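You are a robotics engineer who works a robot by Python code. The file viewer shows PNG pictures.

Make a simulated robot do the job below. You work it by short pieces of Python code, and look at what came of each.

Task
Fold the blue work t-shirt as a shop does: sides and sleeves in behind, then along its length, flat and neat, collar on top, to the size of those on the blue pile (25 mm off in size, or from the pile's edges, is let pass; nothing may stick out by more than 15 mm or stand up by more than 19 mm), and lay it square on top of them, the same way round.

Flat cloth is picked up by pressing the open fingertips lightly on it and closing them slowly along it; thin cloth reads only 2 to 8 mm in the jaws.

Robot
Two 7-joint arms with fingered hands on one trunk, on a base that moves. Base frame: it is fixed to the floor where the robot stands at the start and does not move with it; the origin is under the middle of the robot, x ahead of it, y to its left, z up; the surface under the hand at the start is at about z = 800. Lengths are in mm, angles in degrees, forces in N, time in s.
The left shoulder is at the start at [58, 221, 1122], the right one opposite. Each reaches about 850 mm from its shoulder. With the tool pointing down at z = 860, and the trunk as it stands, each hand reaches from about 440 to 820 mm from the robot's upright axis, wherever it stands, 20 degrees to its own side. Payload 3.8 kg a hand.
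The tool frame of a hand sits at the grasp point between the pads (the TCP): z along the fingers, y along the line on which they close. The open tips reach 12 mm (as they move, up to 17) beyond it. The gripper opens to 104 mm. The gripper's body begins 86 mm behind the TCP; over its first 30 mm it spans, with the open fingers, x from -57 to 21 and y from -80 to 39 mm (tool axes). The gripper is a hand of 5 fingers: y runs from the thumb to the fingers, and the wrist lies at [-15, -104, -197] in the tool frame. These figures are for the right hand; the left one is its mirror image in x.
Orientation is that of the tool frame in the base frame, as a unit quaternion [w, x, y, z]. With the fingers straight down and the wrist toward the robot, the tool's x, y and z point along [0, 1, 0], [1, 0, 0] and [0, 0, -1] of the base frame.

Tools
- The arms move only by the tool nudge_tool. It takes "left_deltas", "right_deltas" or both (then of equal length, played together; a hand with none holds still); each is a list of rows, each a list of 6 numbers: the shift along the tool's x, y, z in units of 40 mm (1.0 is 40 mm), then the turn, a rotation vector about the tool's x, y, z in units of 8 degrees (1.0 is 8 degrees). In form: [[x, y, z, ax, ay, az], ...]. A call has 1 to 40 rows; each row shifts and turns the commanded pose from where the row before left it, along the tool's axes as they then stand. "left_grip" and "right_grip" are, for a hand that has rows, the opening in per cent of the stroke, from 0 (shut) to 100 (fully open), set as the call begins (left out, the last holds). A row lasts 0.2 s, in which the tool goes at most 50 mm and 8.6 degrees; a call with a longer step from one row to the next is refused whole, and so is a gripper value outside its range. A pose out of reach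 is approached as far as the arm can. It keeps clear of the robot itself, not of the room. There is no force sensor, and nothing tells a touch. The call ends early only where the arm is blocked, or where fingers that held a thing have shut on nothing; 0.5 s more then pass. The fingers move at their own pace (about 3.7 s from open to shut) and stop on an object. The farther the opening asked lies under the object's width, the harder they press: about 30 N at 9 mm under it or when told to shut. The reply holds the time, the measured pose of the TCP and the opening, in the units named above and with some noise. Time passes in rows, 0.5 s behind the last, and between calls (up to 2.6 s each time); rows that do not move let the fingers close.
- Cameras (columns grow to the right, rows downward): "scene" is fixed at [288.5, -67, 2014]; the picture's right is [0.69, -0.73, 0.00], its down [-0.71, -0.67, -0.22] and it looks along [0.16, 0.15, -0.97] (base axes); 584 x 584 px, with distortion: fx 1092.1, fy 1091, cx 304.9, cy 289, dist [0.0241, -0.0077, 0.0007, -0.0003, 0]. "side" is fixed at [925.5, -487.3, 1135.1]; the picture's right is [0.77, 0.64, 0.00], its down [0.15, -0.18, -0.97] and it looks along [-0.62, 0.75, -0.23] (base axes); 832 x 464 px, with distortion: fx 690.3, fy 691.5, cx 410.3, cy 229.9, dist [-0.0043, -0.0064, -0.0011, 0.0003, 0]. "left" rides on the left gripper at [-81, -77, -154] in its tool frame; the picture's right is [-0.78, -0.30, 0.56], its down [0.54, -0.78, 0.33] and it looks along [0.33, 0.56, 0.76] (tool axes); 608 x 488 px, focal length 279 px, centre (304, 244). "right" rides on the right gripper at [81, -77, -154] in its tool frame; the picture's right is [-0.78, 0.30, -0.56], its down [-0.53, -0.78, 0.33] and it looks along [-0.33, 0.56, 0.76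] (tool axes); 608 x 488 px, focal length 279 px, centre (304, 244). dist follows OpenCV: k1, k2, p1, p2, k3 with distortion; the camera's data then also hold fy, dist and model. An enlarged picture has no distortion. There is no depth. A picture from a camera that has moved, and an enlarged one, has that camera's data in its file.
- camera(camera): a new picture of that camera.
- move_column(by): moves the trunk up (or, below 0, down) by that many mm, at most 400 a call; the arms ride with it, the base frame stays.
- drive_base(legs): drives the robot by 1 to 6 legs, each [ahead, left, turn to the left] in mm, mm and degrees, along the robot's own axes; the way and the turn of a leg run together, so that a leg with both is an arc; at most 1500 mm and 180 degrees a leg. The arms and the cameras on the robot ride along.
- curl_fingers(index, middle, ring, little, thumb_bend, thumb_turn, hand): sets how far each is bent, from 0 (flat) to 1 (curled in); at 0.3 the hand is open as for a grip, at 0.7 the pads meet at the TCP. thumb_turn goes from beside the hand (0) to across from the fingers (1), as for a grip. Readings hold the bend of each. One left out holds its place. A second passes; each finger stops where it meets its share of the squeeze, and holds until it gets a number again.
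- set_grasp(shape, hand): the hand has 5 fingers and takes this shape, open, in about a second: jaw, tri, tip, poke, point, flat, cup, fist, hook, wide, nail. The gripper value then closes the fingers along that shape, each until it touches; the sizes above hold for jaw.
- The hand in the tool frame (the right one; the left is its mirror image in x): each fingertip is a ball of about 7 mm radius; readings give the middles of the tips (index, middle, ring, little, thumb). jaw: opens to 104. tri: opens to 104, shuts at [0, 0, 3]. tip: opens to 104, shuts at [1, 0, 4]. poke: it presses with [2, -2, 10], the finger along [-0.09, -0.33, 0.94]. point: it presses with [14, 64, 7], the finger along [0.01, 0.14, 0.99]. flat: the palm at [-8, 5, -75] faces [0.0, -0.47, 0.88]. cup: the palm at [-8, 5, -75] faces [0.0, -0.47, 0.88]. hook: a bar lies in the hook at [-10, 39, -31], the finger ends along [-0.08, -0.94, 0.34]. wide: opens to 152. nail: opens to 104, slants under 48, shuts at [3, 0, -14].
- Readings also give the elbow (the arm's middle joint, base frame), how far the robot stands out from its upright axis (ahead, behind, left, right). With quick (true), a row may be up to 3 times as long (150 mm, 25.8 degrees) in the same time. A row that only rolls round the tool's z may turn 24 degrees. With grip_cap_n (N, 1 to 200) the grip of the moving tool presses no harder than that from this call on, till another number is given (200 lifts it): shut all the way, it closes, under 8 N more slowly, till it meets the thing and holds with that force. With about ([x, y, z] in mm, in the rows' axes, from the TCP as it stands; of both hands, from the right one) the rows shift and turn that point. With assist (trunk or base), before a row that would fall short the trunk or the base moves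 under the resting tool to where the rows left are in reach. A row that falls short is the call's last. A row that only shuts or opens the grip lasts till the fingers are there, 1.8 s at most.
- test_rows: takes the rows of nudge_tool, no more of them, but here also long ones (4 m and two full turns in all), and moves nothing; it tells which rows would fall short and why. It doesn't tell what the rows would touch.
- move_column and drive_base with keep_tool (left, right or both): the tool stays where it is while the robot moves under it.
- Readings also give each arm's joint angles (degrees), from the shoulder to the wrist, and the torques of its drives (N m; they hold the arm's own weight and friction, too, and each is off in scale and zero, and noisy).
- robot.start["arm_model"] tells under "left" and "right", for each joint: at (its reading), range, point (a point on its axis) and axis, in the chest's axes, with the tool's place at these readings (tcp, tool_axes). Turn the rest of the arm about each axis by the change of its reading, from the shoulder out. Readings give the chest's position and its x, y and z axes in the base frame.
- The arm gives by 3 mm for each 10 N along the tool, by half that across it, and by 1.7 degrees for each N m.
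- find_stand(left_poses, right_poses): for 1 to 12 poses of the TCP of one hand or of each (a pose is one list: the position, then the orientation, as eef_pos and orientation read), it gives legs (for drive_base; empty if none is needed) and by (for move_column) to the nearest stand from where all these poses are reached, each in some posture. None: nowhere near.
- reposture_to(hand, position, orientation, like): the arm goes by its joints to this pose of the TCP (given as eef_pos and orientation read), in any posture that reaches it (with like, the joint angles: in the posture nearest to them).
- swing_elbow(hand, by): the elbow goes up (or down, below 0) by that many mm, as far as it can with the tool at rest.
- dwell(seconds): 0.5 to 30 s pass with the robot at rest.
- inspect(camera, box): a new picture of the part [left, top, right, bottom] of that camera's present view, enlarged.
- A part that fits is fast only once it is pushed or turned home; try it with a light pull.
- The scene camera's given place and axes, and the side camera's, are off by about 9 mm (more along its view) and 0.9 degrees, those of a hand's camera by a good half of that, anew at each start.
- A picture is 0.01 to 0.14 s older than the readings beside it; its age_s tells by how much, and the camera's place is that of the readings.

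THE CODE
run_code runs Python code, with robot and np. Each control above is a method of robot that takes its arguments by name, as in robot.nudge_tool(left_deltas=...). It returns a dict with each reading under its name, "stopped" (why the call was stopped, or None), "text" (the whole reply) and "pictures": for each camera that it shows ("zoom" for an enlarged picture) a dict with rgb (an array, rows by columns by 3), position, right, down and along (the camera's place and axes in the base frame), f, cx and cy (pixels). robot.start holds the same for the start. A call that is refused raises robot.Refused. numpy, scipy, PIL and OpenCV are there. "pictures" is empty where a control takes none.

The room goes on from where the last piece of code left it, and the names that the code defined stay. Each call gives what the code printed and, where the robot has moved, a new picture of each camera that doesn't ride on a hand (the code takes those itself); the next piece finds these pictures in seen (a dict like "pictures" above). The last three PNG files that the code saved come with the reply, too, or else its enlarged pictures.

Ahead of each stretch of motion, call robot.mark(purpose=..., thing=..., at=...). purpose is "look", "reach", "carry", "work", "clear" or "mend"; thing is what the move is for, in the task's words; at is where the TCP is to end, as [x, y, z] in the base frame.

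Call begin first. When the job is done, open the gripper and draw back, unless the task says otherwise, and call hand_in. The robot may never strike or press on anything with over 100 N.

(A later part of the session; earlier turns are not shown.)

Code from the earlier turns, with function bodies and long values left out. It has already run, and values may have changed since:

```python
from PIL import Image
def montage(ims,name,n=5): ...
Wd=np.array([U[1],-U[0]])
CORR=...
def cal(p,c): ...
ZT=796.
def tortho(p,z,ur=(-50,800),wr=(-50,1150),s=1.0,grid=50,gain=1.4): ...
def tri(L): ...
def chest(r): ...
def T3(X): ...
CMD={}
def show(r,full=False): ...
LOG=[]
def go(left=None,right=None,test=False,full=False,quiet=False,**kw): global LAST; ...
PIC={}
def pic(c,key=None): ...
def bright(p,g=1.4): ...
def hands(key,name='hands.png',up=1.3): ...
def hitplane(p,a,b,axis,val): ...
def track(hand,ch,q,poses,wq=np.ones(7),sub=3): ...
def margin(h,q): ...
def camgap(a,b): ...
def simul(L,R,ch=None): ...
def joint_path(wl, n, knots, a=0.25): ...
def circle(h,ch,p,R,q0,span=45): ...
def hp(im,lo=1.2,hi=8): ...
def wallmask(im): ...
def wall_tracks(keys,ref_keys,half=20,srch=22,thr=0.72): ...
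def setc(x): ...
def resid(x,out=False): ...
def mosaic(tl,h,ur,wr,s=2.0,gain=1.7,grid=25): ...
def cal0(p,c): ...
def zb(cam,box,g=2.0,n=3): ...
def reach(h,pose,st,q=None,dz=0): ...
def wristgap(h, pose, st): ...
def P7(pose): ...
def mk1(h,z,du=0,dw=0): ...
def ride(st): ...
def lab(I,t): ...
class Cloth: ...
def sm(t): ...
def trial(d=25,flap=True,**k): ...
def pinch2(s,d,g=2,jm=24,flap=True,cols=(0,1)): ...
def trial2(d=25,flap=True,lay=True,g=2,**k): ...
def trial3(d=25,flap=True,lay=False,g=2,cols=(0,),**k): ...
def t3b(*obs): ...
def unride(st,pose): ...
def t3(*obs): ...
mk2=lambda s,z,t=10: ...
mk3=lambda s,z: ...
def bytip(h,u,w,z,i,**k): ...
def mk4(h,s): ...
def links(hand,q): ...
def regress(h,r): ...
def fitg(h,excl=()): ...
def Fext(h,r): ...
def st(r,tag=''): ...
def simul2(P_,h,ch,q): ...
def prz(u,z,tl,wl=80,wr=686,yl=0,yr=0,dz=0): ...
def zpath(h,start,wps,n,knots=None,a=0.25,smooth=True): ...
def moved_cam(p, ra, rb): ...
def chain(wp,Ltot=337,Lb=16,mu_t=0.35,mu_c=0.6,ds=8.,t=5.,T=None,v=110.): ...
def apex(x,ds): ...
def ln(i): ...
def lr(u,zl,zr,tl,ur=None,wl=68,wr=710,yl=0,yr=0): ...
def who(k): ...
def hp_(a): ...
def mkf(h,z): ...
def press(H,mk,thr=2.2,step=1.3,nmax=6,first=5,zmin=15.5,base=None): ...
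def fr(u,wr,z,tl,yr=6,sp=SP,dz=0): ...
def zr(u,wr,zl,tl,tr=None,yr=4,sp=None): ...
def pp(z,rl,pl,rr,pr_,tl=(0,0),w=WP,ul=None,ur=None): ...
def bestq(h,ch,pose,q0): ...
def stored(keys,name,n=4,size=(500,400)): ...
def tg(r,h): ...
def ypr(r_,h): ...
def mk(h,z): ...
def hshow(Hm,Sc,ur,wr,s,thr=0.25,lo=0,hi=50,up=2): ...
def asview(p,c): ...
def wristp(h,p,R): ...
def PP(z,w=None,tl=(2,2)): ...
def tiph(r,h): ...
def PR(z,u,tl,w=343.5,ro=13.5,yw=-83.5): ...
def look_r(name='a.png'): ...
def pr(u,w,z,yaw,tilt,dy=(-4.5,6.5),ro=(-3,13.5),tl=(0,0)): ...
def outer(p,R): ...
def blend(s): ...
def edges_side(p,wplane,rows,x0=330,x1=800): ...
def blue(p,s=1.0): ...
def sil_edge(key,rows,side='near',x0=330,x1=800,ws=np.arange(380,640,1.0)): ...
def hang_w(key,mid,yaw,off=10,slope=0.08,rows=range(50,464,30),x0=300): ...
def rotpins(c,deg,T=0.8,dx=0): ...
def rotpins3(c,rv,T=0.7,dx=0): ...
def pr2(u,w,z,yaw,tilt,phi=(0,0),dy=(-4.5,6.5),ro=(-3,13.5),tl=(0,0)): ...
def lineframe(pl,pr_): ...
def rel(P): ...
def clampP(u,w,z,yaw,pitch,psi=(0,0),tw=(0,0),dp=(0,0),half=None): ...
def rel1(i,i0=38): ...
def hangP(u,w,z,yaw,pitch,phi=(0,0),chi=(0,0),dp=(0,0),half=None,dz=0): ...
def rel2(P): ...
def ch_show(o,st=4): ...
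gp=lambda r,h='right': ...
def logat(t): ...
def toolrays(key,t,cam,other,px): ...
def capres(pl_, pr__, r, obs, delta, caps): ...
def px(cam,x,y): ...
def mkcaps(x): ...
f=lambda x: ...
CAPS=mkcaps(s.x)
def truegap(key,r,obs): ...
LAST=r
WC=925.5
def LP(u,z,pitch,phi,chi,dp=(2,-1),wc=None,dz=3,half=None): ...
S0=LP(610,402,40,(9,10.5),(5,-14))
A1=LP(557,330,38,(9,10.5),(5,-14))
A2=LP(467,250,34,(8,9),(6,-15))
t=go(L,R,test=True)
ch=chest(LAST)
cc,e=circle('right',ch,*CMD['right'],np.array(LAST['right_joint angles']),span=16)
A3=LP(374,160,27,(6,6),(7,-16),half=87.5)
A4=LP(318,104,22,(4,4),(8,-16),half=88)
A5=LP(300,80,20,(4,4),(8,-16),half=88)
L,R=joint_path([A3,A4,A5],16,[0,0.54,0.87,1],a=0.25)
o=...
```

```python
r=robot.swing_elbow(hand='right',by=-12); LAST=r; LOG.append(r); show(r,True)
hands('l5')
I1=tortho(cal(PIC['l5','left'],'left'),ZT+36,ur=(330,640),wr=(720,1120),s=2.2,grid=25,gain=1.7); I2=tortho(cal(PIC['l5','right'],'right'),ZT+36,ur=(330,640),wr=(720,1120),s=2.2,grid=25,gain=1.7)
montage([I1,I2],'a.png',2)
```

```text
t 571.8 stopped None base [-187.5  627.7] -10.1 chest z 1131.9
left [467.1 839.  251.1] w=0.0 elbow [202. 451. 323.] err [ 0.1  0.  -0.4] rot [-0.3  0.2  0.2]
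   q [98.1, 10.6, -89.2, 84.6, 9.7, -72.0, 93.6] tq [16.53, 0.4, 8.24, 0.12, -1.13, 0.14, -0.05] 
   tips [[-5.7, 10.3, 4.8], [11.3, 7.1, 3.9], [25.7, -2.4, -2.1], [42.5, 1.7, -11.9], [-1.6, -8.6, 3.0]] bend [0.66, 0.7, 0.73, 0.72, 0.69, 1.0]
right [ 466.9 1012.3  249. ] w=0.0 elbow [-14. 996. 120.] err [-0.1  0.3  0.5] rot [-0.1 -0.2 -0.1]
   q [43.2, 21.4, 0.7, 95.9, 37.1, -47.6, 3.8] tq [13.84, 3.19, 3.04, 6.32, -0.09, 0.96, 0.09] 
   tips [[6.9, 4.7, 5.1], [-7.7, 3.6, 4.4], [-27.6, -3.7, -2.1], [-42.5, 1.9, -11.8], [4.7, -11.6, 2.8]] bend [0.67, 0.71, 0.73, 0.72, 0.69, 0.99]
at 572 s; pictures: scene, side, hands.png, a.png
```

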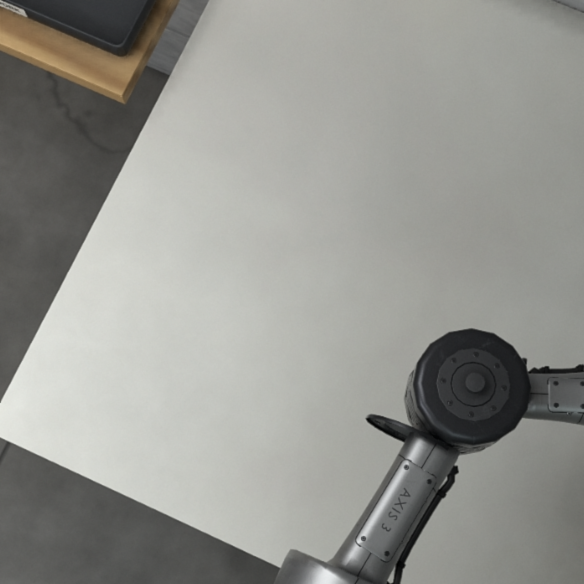

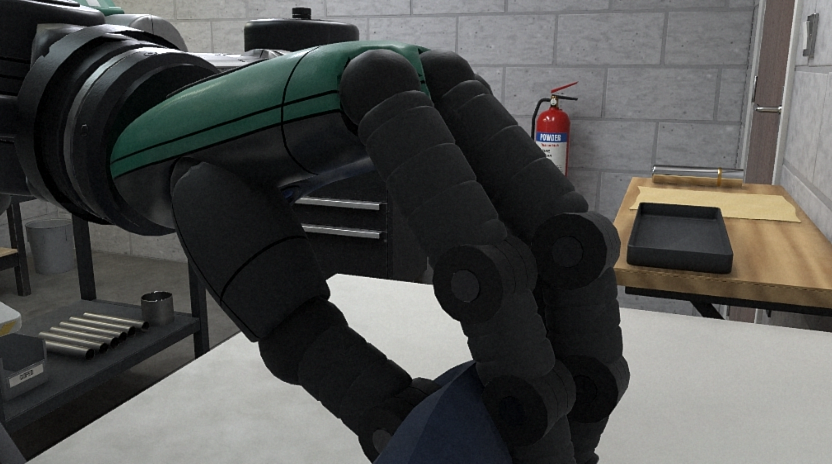

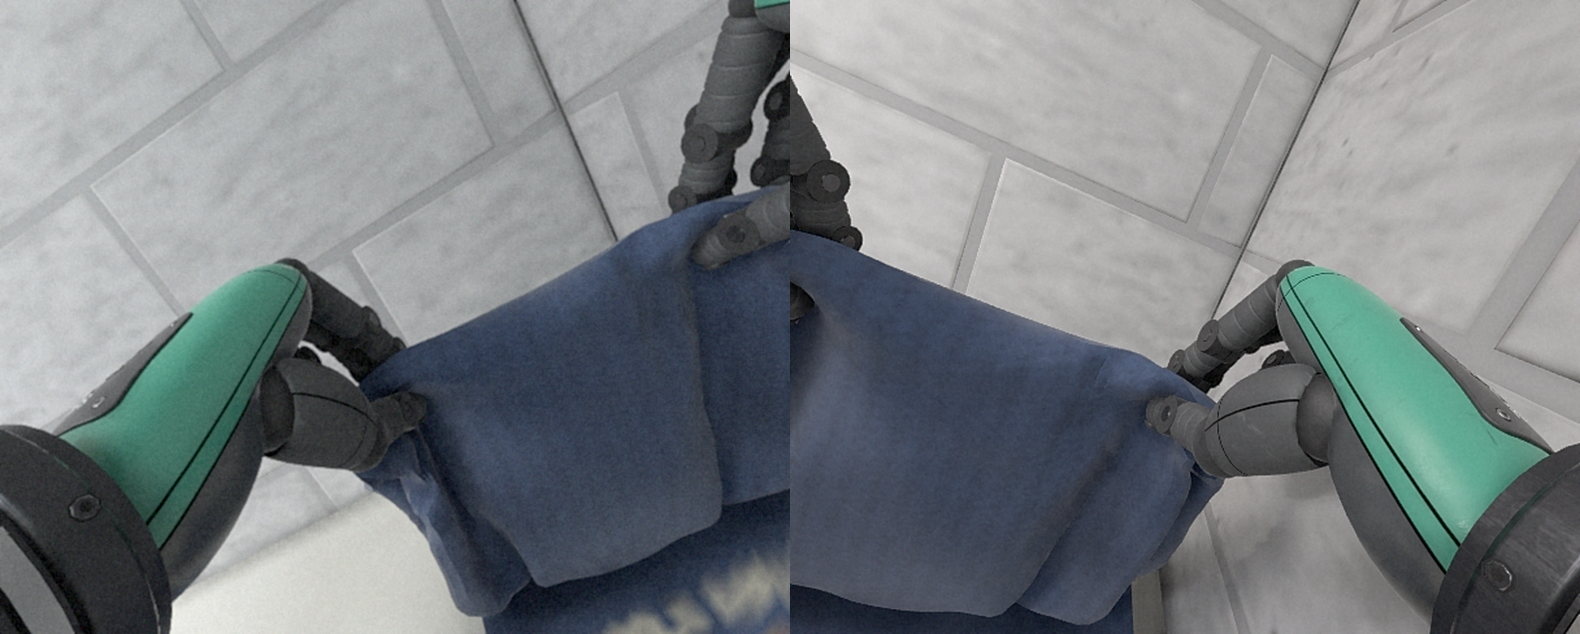

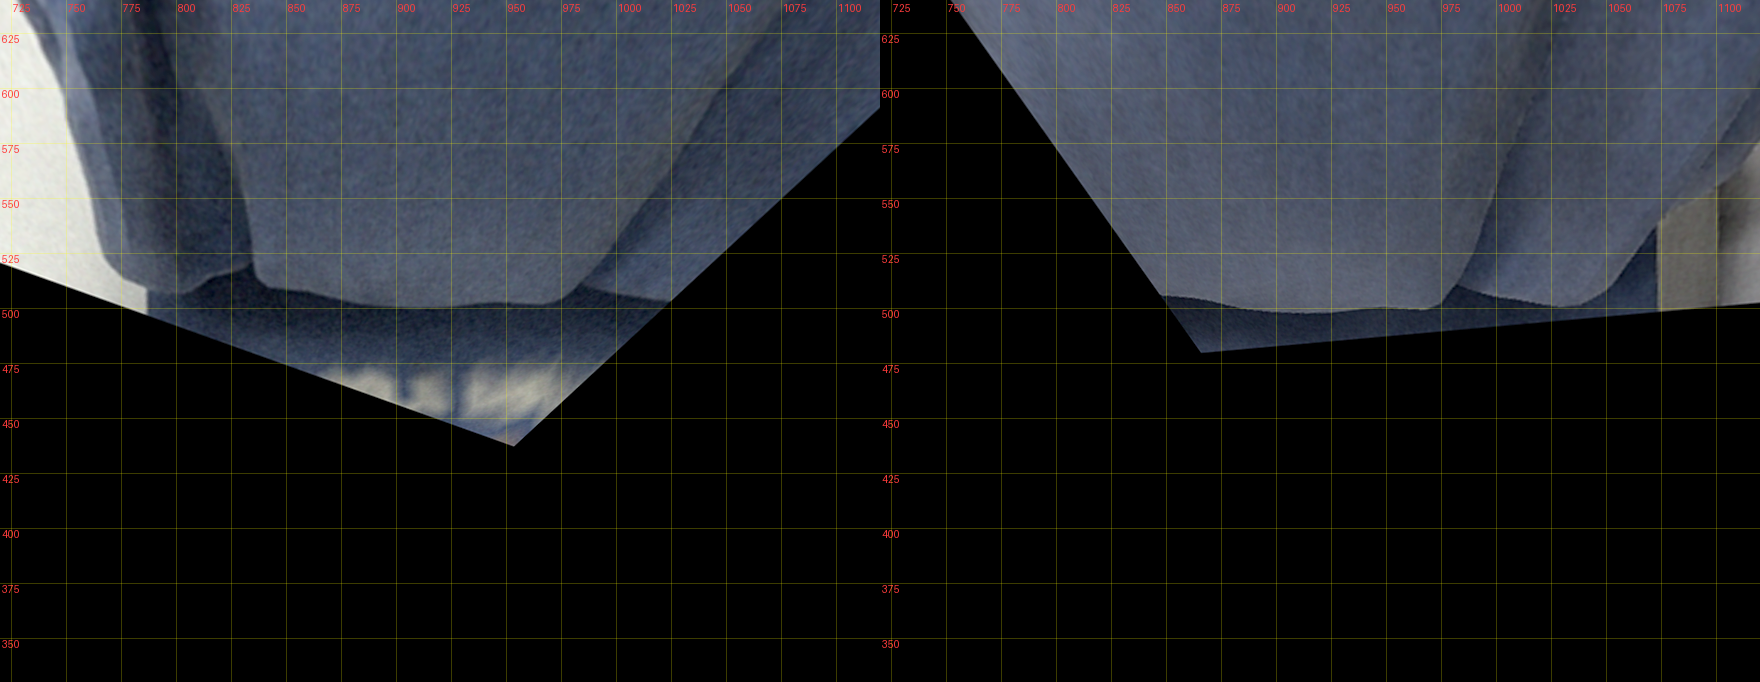

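```python
WC=933
A3=LP(374,160,27,(6,6),(7,-16),half=88.5,wc=931); A4=LP(318,104,21,(4,4),(8,-16),half=89); A5=LP(300,82,18,(4,4),(8,-16),half=89)
L,R=joint_path([A3,A4,A5],16,[0,0.54,0.87,1],a=0.25)
o=simul(L,R); t=go(L,R,test=True); print([outer(*x)[0] for x in R[::3]])
if 'every row is in reach' in t['text'] and max(x[2][1] for x in o['right'])<1015:
    r=go(L,R,full=True); st(r); print(tg(r,'left'),tg(r,'right')); hands('l6')
    I1=tortho(cal(PIC['l6','left'],'left'),ZT+60,ur=(250,680),wr=(720,1130),s=2.2,grid=25,gain=1.7); I2=tortho(cal(PIC['l6','right'],'right'),ZT+60,ur=(250,680),wr=(720,1130),s=2.2,grid=25,gain=1.7)
    montage([I1,I2],'a.png',2)
```

```text
left max err 0.2 min margin 27 end q [ 85.   9. -97. 103.  11. -88. 101.] elbow [192. 456. 254.] max elbow w 456
right max err 0.2 min margin 25 end q [  4.  27.  15. 119.  45. -52.   2.] elbow [-186.  996.   71.] max elbow w 1001
every row is in reach
left fingertips at the last pose, as now bent (base frame): [[704.0, -429.0, 879.0], [699.0, -411.0, 877.0], [686.0, -398.0, 877.0], [685.0, -380.0, 886.0], [687.0, -427.0, 872.0]]
right fingertips at the last pose, as now bent (base frame): [[755.0, -584.0, 876.0], [757.0, -598.0, 872.0], [753.0, -619.0, 869.0], [758.0, -636.0, 877.0], [740.0, -588.0, 869.0]]
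[1091, 1094, 1096, 1098, 1101, 1103]
t 577.7 stopped None base [-187.5  627.7] -10.1 chest z 1130.8
left [300.7 844.   82.7] w=0.0 elbow [192. 456. 253.] err [ 0.7  0.  -0.8] rot [-0.   0.   0.3]
   q [85.4, 9.2, -97.0, 103.2, 11.1, -87.5, 100.3] tq [13.28, -1.64, 7.89, 1.98, -0.85, -0.03, -0.08] 
   tips [[-5.7, 10.3, 4.8], [11.3, 7.1, 3.9], [27.6, -2.9, -2.2], [42.5, 1.7, -11.9], [-1.5, -9.4, 3.4]] bend [0.66, 0.7, 0.73, 0.72, 0.69, 1.0]
right [ 300.4 1022.4   80.3] w=0.0 elbow [-187. 1000.   71.] err [ 0.4  0.4 -0.2] rot [-0.1  0.  -0.1]
   q [4.4, 27.6, 14.4, 119.0, 45.2, -51.8, 2.4] tq [7.42, 5.65, 4.28, 5.93, 0.05, 0.75, -0.05] 
   tips [[6.9, 4.7, 5.1], [-8.2, 2.3, 3.7], [-27.6, -3.7, -2.1], [-42.5, 1.9, -11.8], [4.7, -11.6, 2.8]] bend [0.68, 0.71, 0.73, 0.72, 0.69, 0.99]
 t 577.7 stop None | l [300.7 844.   82.7] err [ 1.  0. -1.] F [1.9 0.3 0. ] w 0.0 | r [ 300.4 1022.4   80.3] err [ 0.  0. -0.] F [ 0.5 -0.1  0.1] w 0.0
([20.2, 20.9, 30.3], 19.7, 16.5) ([16.6, 19.0, 33.6], 16.3, 13.9)
at 578 s; pictures: scene, side, hands.png, a.png
```

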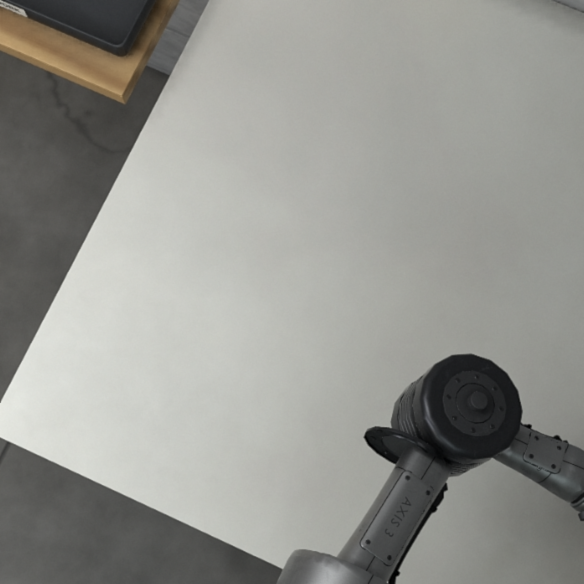

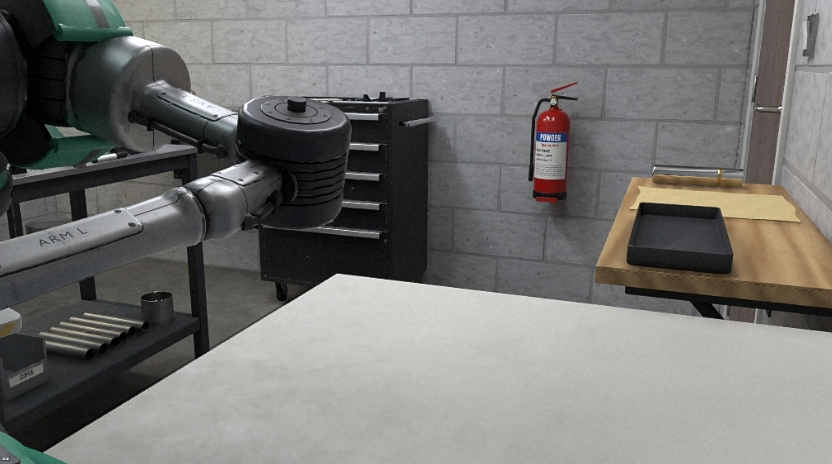

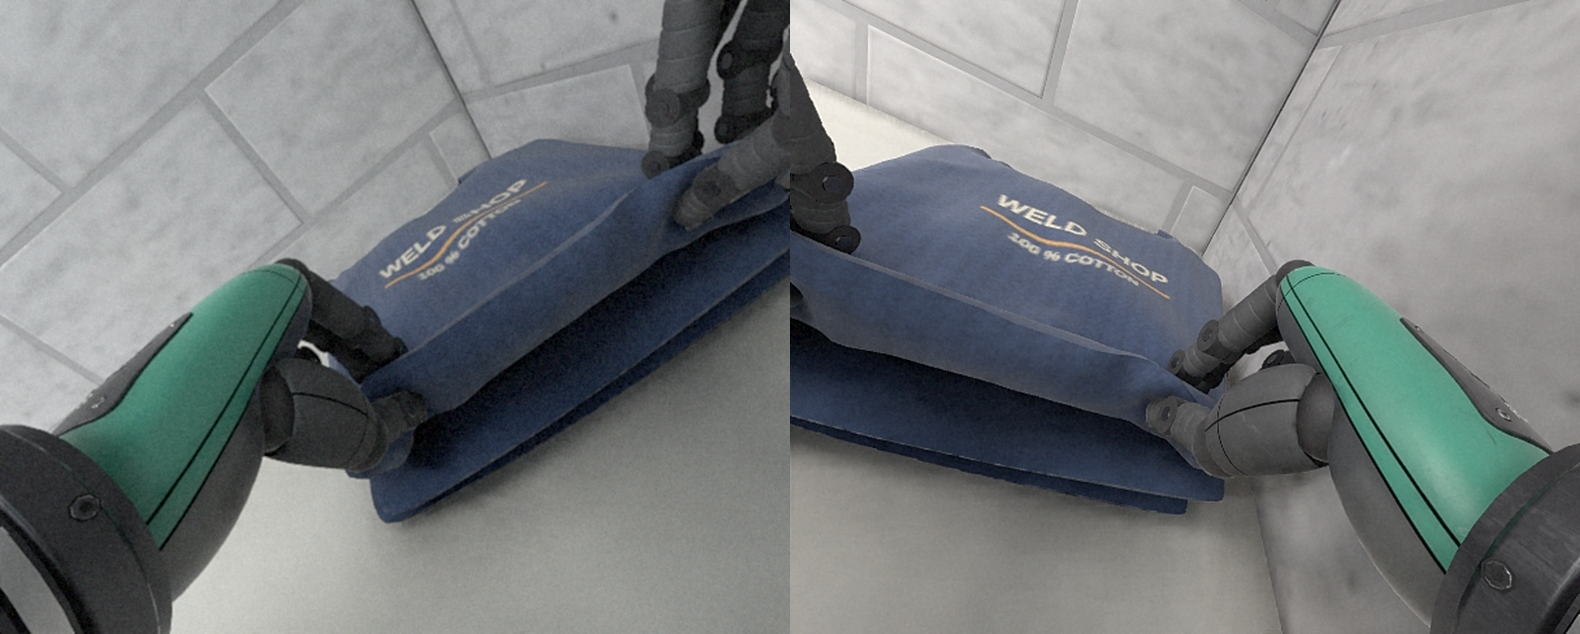

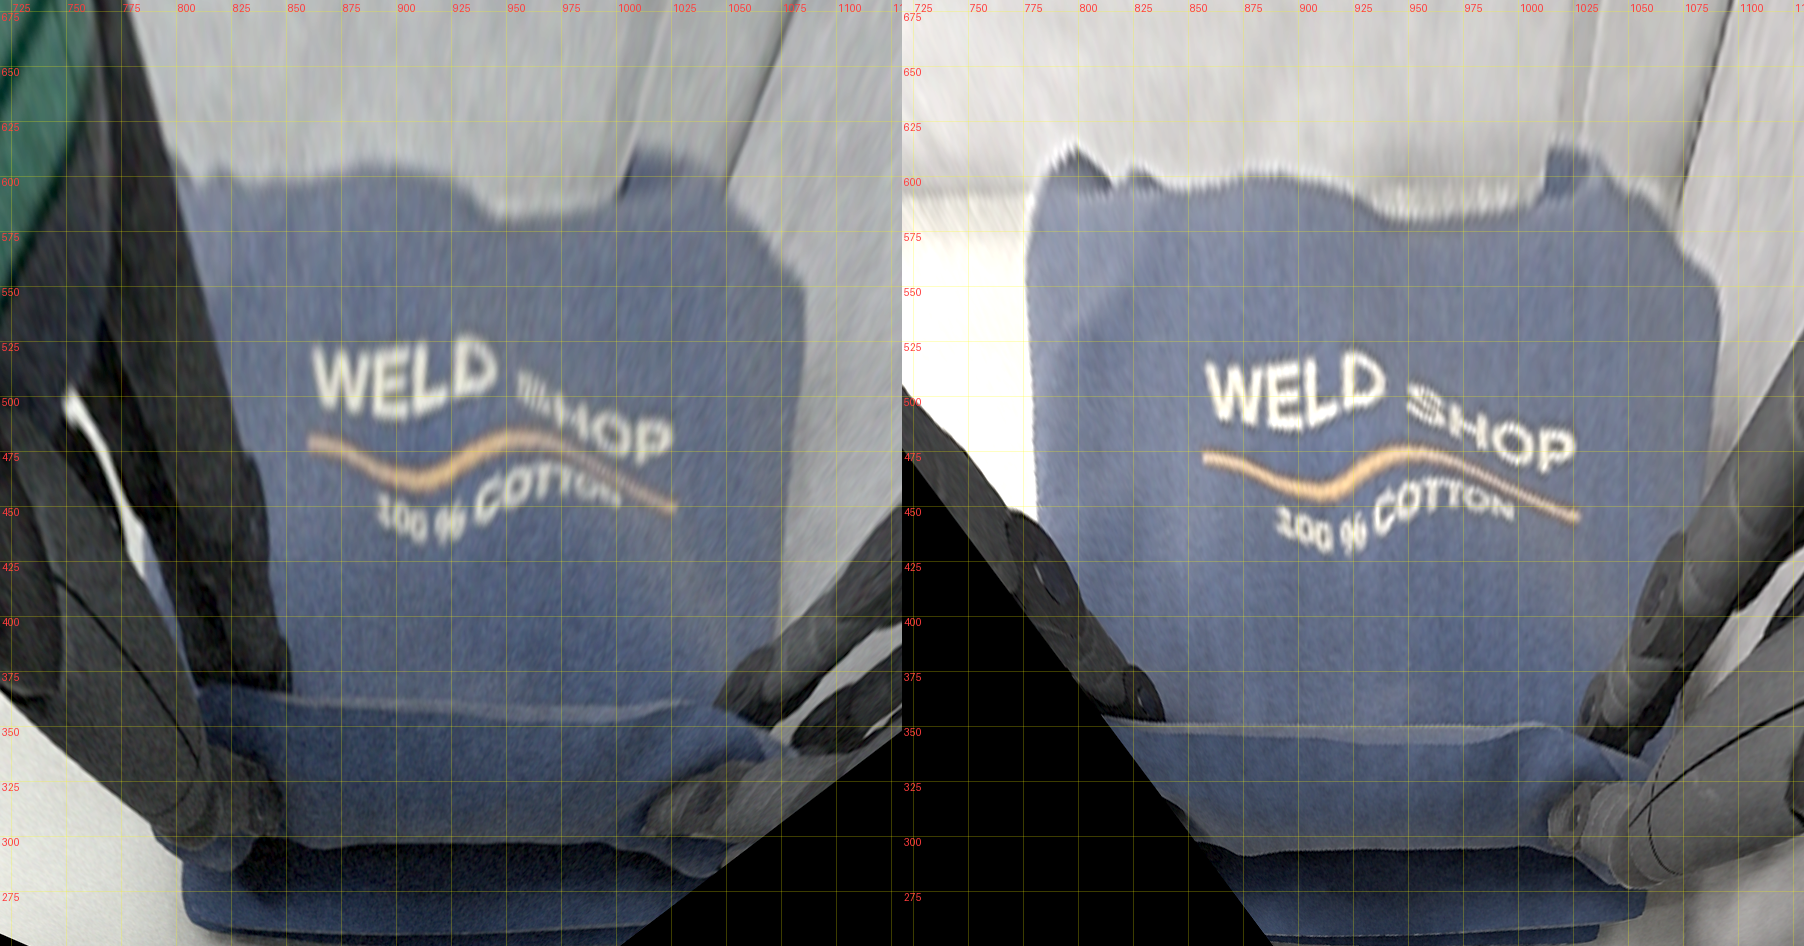

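```python
zl,I1=zb('left',[240,90,520,315],g=2.4,n=3); zr,I2=zb('right',[30,90,350,345],g=2.2,n=3)
I1=bright(zl,2.4).resize((1216,976),Image.LANCZOS); I2=bright(zr,2.2).resize((1216,976),Image.LANCZOS)
I1.save('a.png'); I2.save('b.png'); ZL,ZR=cal(zl,'left'),cal(zr,'right')
print(T3(ZL['position']),T3(ZR['position']))
a=bright(PIC['l6','left'],1.8).crop((488,60,608,240)).resize((480,720),Image.LANCZOS); b=bright(PIC['l6','right'],1.8).crop((0,70,120,250)).resize((480,720),Image.LANCZOS); montage([a,b],'c.png',2)
```

```text
[153.3 882.7 200.8] [162.9 962.3 203. ]
at 579 s; pictures: a.png, b.png, c.png
```

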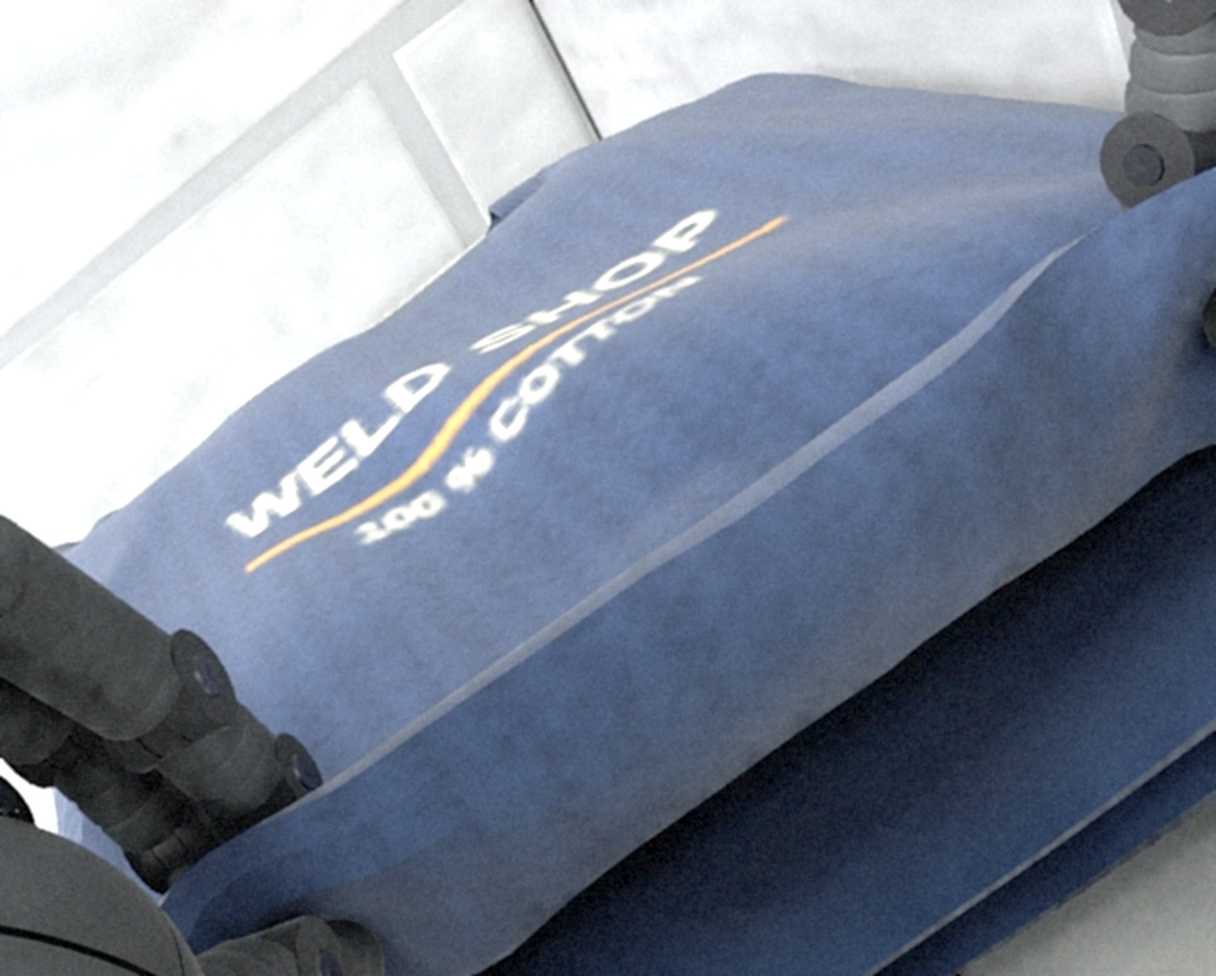

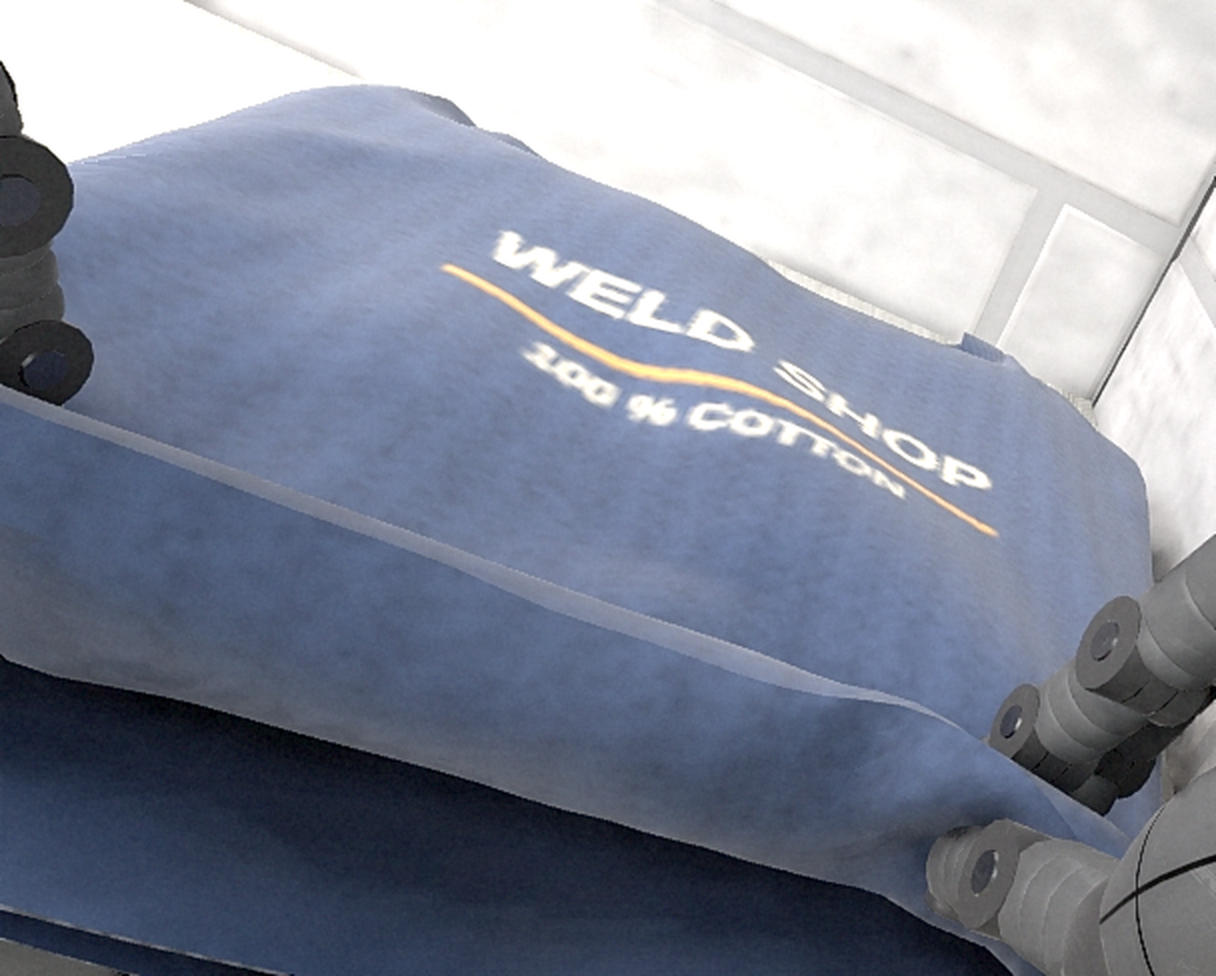

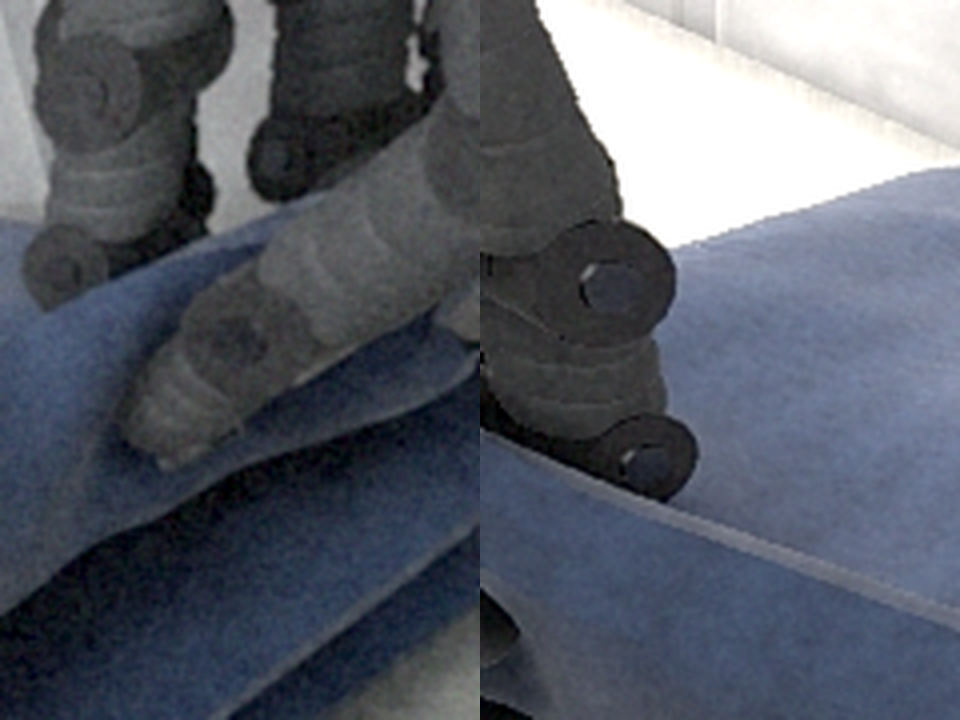

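```python
print(list(PIC.keys())[-10:])
hands('l7')
```

```text
[('l2', 'left'), ('l2', 'right'), ('l3', 'left'), ('l3', 'right'), ('l4', 'left'), ('l4', 'right'), ('l5', 'left'), ('l5', 'right'), ('l6', 'left'), ('l6', 'right')]
at 579 s; pictures: hands.png
```

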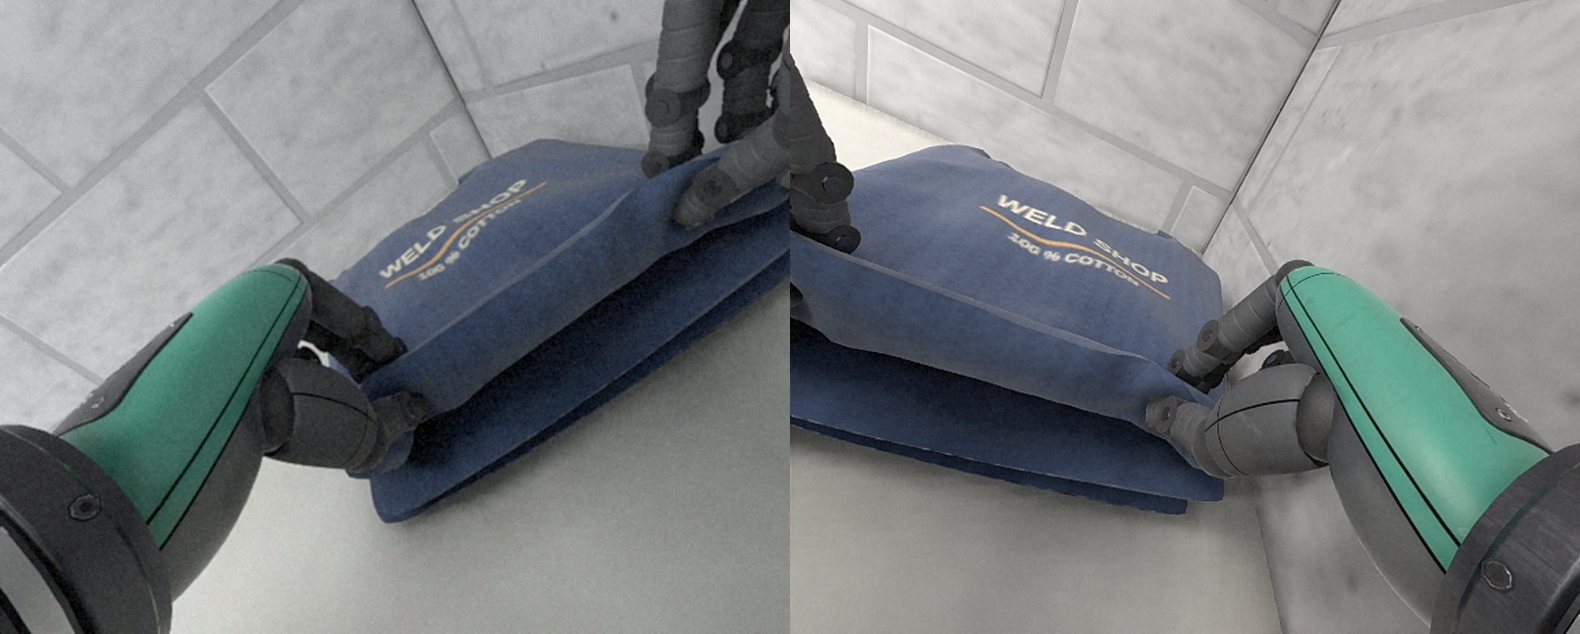

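```python
import inspect as _ins
from PIL import Image
zl=robot.inspect(camera='left',box=[230,80,530,320])['pictures']['zoom']
zr=robot.inspect(camera='right',box=[20,80,370,360])['pictures']['zoom']
print(zl['rgb'].shape, zr['rgb'].shape, zl['f'],zl['cx'],zl['cy'])
def br(a,g=1.6): return np.clip(255*(a/255.)**0.8*g,0,255).astype(np.uint8)
Image.fromarray(br(zl['rgb'],1.5)).resize((1216,int(1216*zl['rgb'].shape[0]/zl['rgb'].shape[1])),Image.LANCZOS).save('zl.png')
Image.fromarray(br(zr['rgb'],1.2)).resize((1216,int(1216*zr['rgb'].shape[0]/zr['rgb'].shape[1])),Image.LANCZOS).save('zr.png')
```

```text
(488, 608, 3) (488, 608, 3) 565.8 150.0 333.2
at 579 s; pictures: zl.png, zr.png
```

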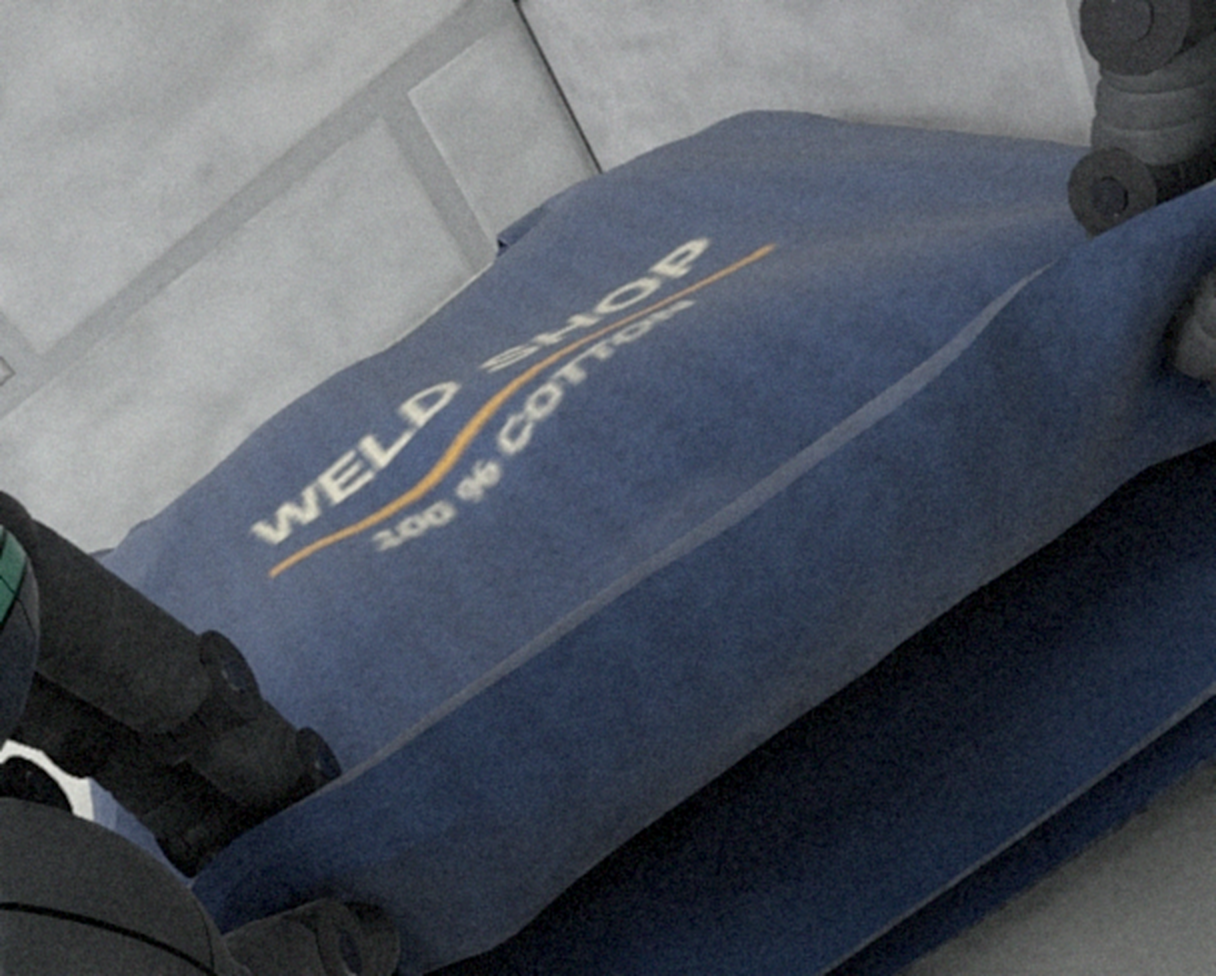

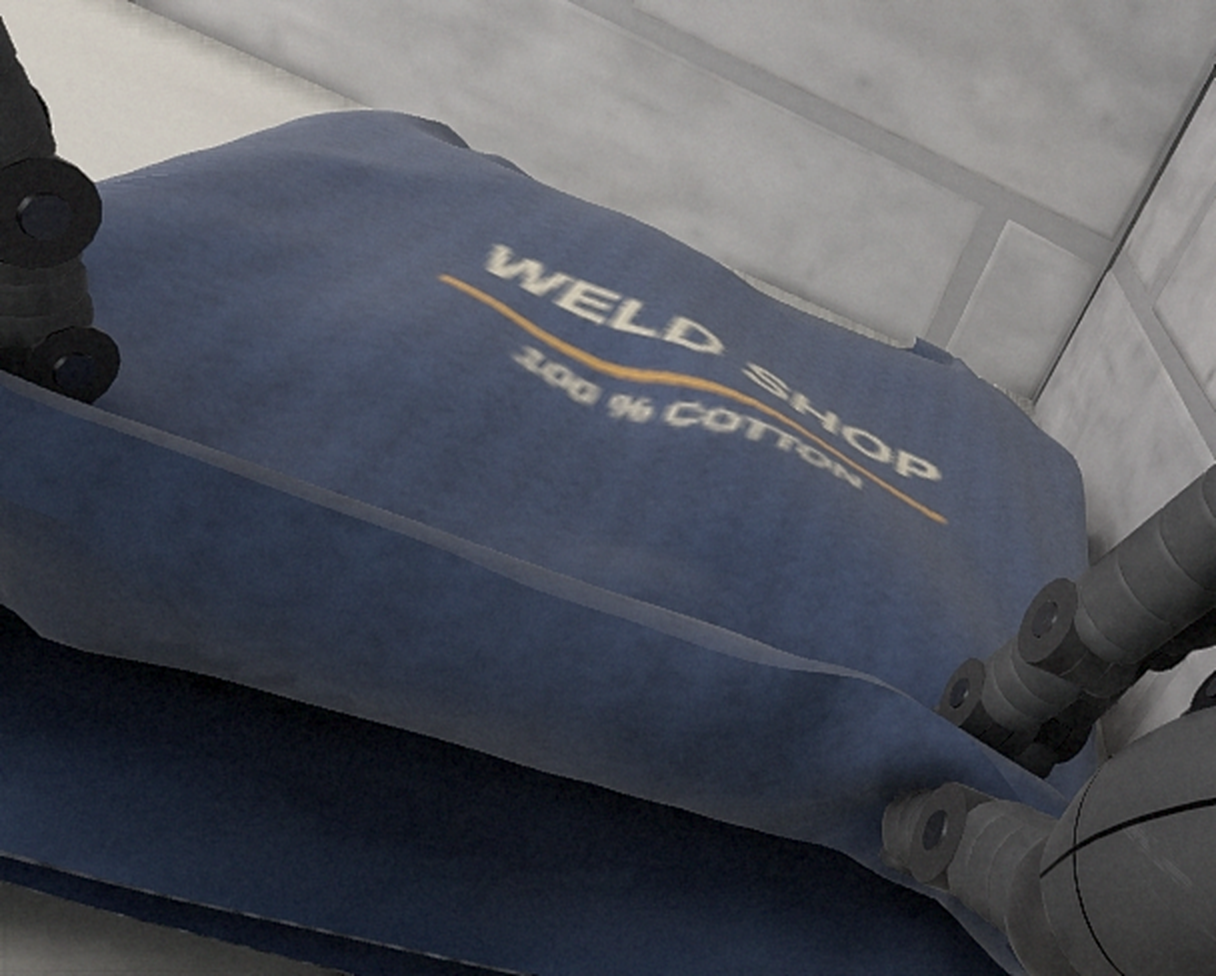

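```python
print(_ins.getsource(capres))
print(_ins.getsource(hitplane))
obs=None
import re
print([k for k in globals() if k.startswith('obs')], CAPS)
print(CORR)
ZL2=cal(zl,'left'); ZR2=cal(zr,'right')
print(T3(ZL2['position']).round(0),T3(ZR2['position']).round(0))
pts={'lineL':((271,575),(441,277)),'lineR':((775,247),(946,520)),'collarR':((500,243),(917,338)),'collarL':((92,552),(495,157)),'W':((253,528),(495,246)),'1':((377,545),(516,360))}
for dw in (0,-13):
    q=dict(ZR2); q['position']=ZR2['position']+np.r_[Wd*dw,0]
    for k,(a,b) in pts.items():
        X,e=tri([(ZL2,a[0]/2,a[1]/2),(q,b[0]/2,b[1]/2)])
        print(dw,k,T3(X).round(0),np.round(e,1))
```

```text
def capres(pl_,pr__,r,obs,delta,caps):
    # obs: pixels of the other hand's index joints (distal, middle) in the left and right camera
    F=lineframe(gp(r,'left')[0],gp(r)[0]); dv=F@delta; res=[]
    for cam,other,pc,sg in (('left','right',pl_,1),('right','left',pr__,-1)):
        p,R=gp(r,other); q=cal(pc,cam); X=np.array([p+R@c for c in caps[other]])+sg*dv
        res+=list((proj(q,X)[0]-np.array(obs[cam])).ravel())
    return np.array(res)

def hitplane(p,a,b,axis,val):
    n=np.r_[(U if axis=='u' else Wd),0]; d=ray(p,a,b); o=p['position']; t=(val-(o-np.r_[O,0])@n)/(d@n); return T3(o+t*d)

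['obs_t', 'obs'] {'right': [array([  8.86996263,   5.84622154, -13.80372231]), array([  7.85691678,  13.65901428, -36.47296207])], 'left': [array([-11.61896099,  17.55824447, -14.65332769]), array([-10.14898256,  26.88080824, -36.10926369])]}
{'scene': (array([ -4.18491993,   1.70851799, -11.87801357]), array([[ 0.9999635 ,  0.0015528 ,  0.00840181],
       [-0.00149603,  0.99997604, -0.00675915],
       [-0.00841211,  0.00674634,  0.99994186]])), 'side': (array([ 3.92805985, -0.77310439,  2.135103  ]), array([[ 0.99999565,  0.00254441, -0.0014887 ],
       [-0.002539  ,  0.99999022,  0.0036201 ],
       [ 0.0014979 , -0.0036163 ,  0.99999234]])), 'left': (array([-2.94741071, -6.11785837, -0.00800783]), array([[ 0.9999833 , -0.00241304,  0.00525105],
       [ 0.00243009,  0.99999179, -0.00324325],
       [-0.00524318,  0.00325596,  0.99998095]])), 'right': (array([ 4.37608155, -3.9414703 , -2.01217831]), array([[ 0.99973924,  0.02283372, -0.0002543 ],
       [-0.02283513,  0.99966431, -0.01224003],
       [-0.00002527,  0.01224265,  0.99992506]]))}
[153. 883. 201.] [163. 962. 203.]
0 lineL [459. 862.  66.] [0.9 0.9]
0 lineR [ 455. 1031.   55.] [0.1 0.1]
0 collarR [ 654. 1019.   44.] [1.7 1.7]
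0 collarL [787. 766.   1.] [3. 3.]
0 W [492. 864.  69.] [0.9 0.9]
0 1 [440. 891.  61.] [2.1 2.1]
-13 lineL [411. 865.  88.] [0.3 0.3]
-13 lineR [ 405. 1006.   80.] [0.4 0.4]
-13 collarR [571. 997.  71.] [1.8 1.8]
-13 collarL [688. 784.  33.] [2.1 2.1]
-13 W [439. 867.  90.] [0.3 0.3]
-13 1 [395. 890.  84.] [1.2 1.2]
at 579 s; pictures: none, as the robot has not moved
```

```python
obs={'left':[px('left',65,271),px('left',86,93)],'right':[px('right',171,463),px('right',131,286)]}
d=truegap('l6',LAST,obs)
# wall features seen by both: brick corner, wall corner
wp={'brick':((409,92),(1006,221))}
for dw in (0,-4,-7,-10,-13):
    q=dict(ZR2); q['position']=ZR2['position']+np.r_[Wd*dw,0]
    for k,(a,b) in {**wp,**{k:pts[k] for k in ('lineL','lineR','collarR')}}.items():
        X,e=tri([(ZL2,a[0]/2,a[1]/2),(q,b[0]/2,b[1]/2)])
        print(dw,k,T3(X).round(0),np.round(e,1))
```

```text
l6 right hand offset (left, fwd, down) [13.4  3.6 -4.4] res 2.5 true spacing 165.0
0 brick [ 798. 1056.   93.] [0.3 0.3]
0 lineL [459. 862.  66.] [0.9 0.9]
0 lineR [ 455. 1031.   55.] [0.1 0.1]
0 collarR [ 654. 1019.   44.] [1.7 1.7]
-4 brick [ 765. 1047.   99.] [0.4 0.4]
-4 lineL [444. 862.  73.] [0.7 0.7]
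-4 lineR [ 439. 1023.   63.] [0.1 0.1]
-4 collarR [ 628. 1012.   52.] [1.8 1.8]
-7 brick [ 741. 1041.  103.] [0.4 0.4]
-7 lineL [433. 863.  78.] [0.5 0.5]
-7 lineR [ 428. 1018.   69.] [0.2 0.2]
-7 collarR [ 609. 1007.   58.] [1.8 1.8]
-10 brick [ 716. 1034.  107.] [0.5 0.5]
-10 lineL [422. 864.  83.] [0.4 0.4]
-10 lineR [ 416. 1012.   74.] [0.3 0.3]
-10 collarR [ 590. 1002.   64.] [1.8 1.8]
-13 brick [ 691. 1027.  111.] [0.6 0.6]
-13 lineL [411. 865.  88.] [0.3 0.3]
-13 lineR [ 405. 1006.   80.] [0.4 0.4]
-13 collarR [571. 997.  71.] [1.8 1.8]
at 579 s; pictures: none, as the robot has not moved
```

```python
from scipy.spatial.transform import Rotation as Rot_
def avg(cam,n=4):
    zs=[pic(cam) for _ in range(n)]
    z=dict(zs[0]); z['rgb']=np.mean([q['rgb'].astype('f4') for q in zs],0).astype('u1'); return z
AL=cal(avg('left'),'left'); AR0=cal(avg('right'),'right')
def corrR(p,dw=-13,eps=0.67):
    q=dict(p); q['position']=p['position']+np.r_[Wd*dw,0]
    Rz=Rot_.from_rotvec([0,0,np.radians(-eps)]).as_matrix()
    for k in ('right','down','along'): q[k]=Rz@p[k]
    return q
q=corrR(ZR2)
for k,(a,b) in {**wp,**{k:pts[k] for k in ('lineL','lineR','collarR')}}.items():
    X,e=tri([(ZL2,a[0]/2,a[1]/2),(q,b[0]/2,b[1]/2)]); print(k,T3(X).round(0),np.round(e,1))
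AR=corrR(AR0)
ims=[]
for hh in (40,68):
    ims.append([tortho(p,ZT+hh,ur=(230,700),wr=(720,1140),s=1.6,grid=25,gain=1.7) for p in (AL,AR)])
w_,h_=ims[0][0].size
M=Image.new('RGB',(2*w_,2*h_))
for i in range(2):
    for j in range(2): M.paste(ims[i][j],(j*w_,i*h_))
M.save('o.png')
```

```text
brick [ 749. 1043.  101.] [0.3 0.3]
lineL [424. 864.  82.] [0.2 0.2]
lineR [ 417. 1012.   74.] [0.1 0.1]
collarR [ 605. 1006.   60.] [1.7 1.7]
at 579 s; pictures: o.png
```

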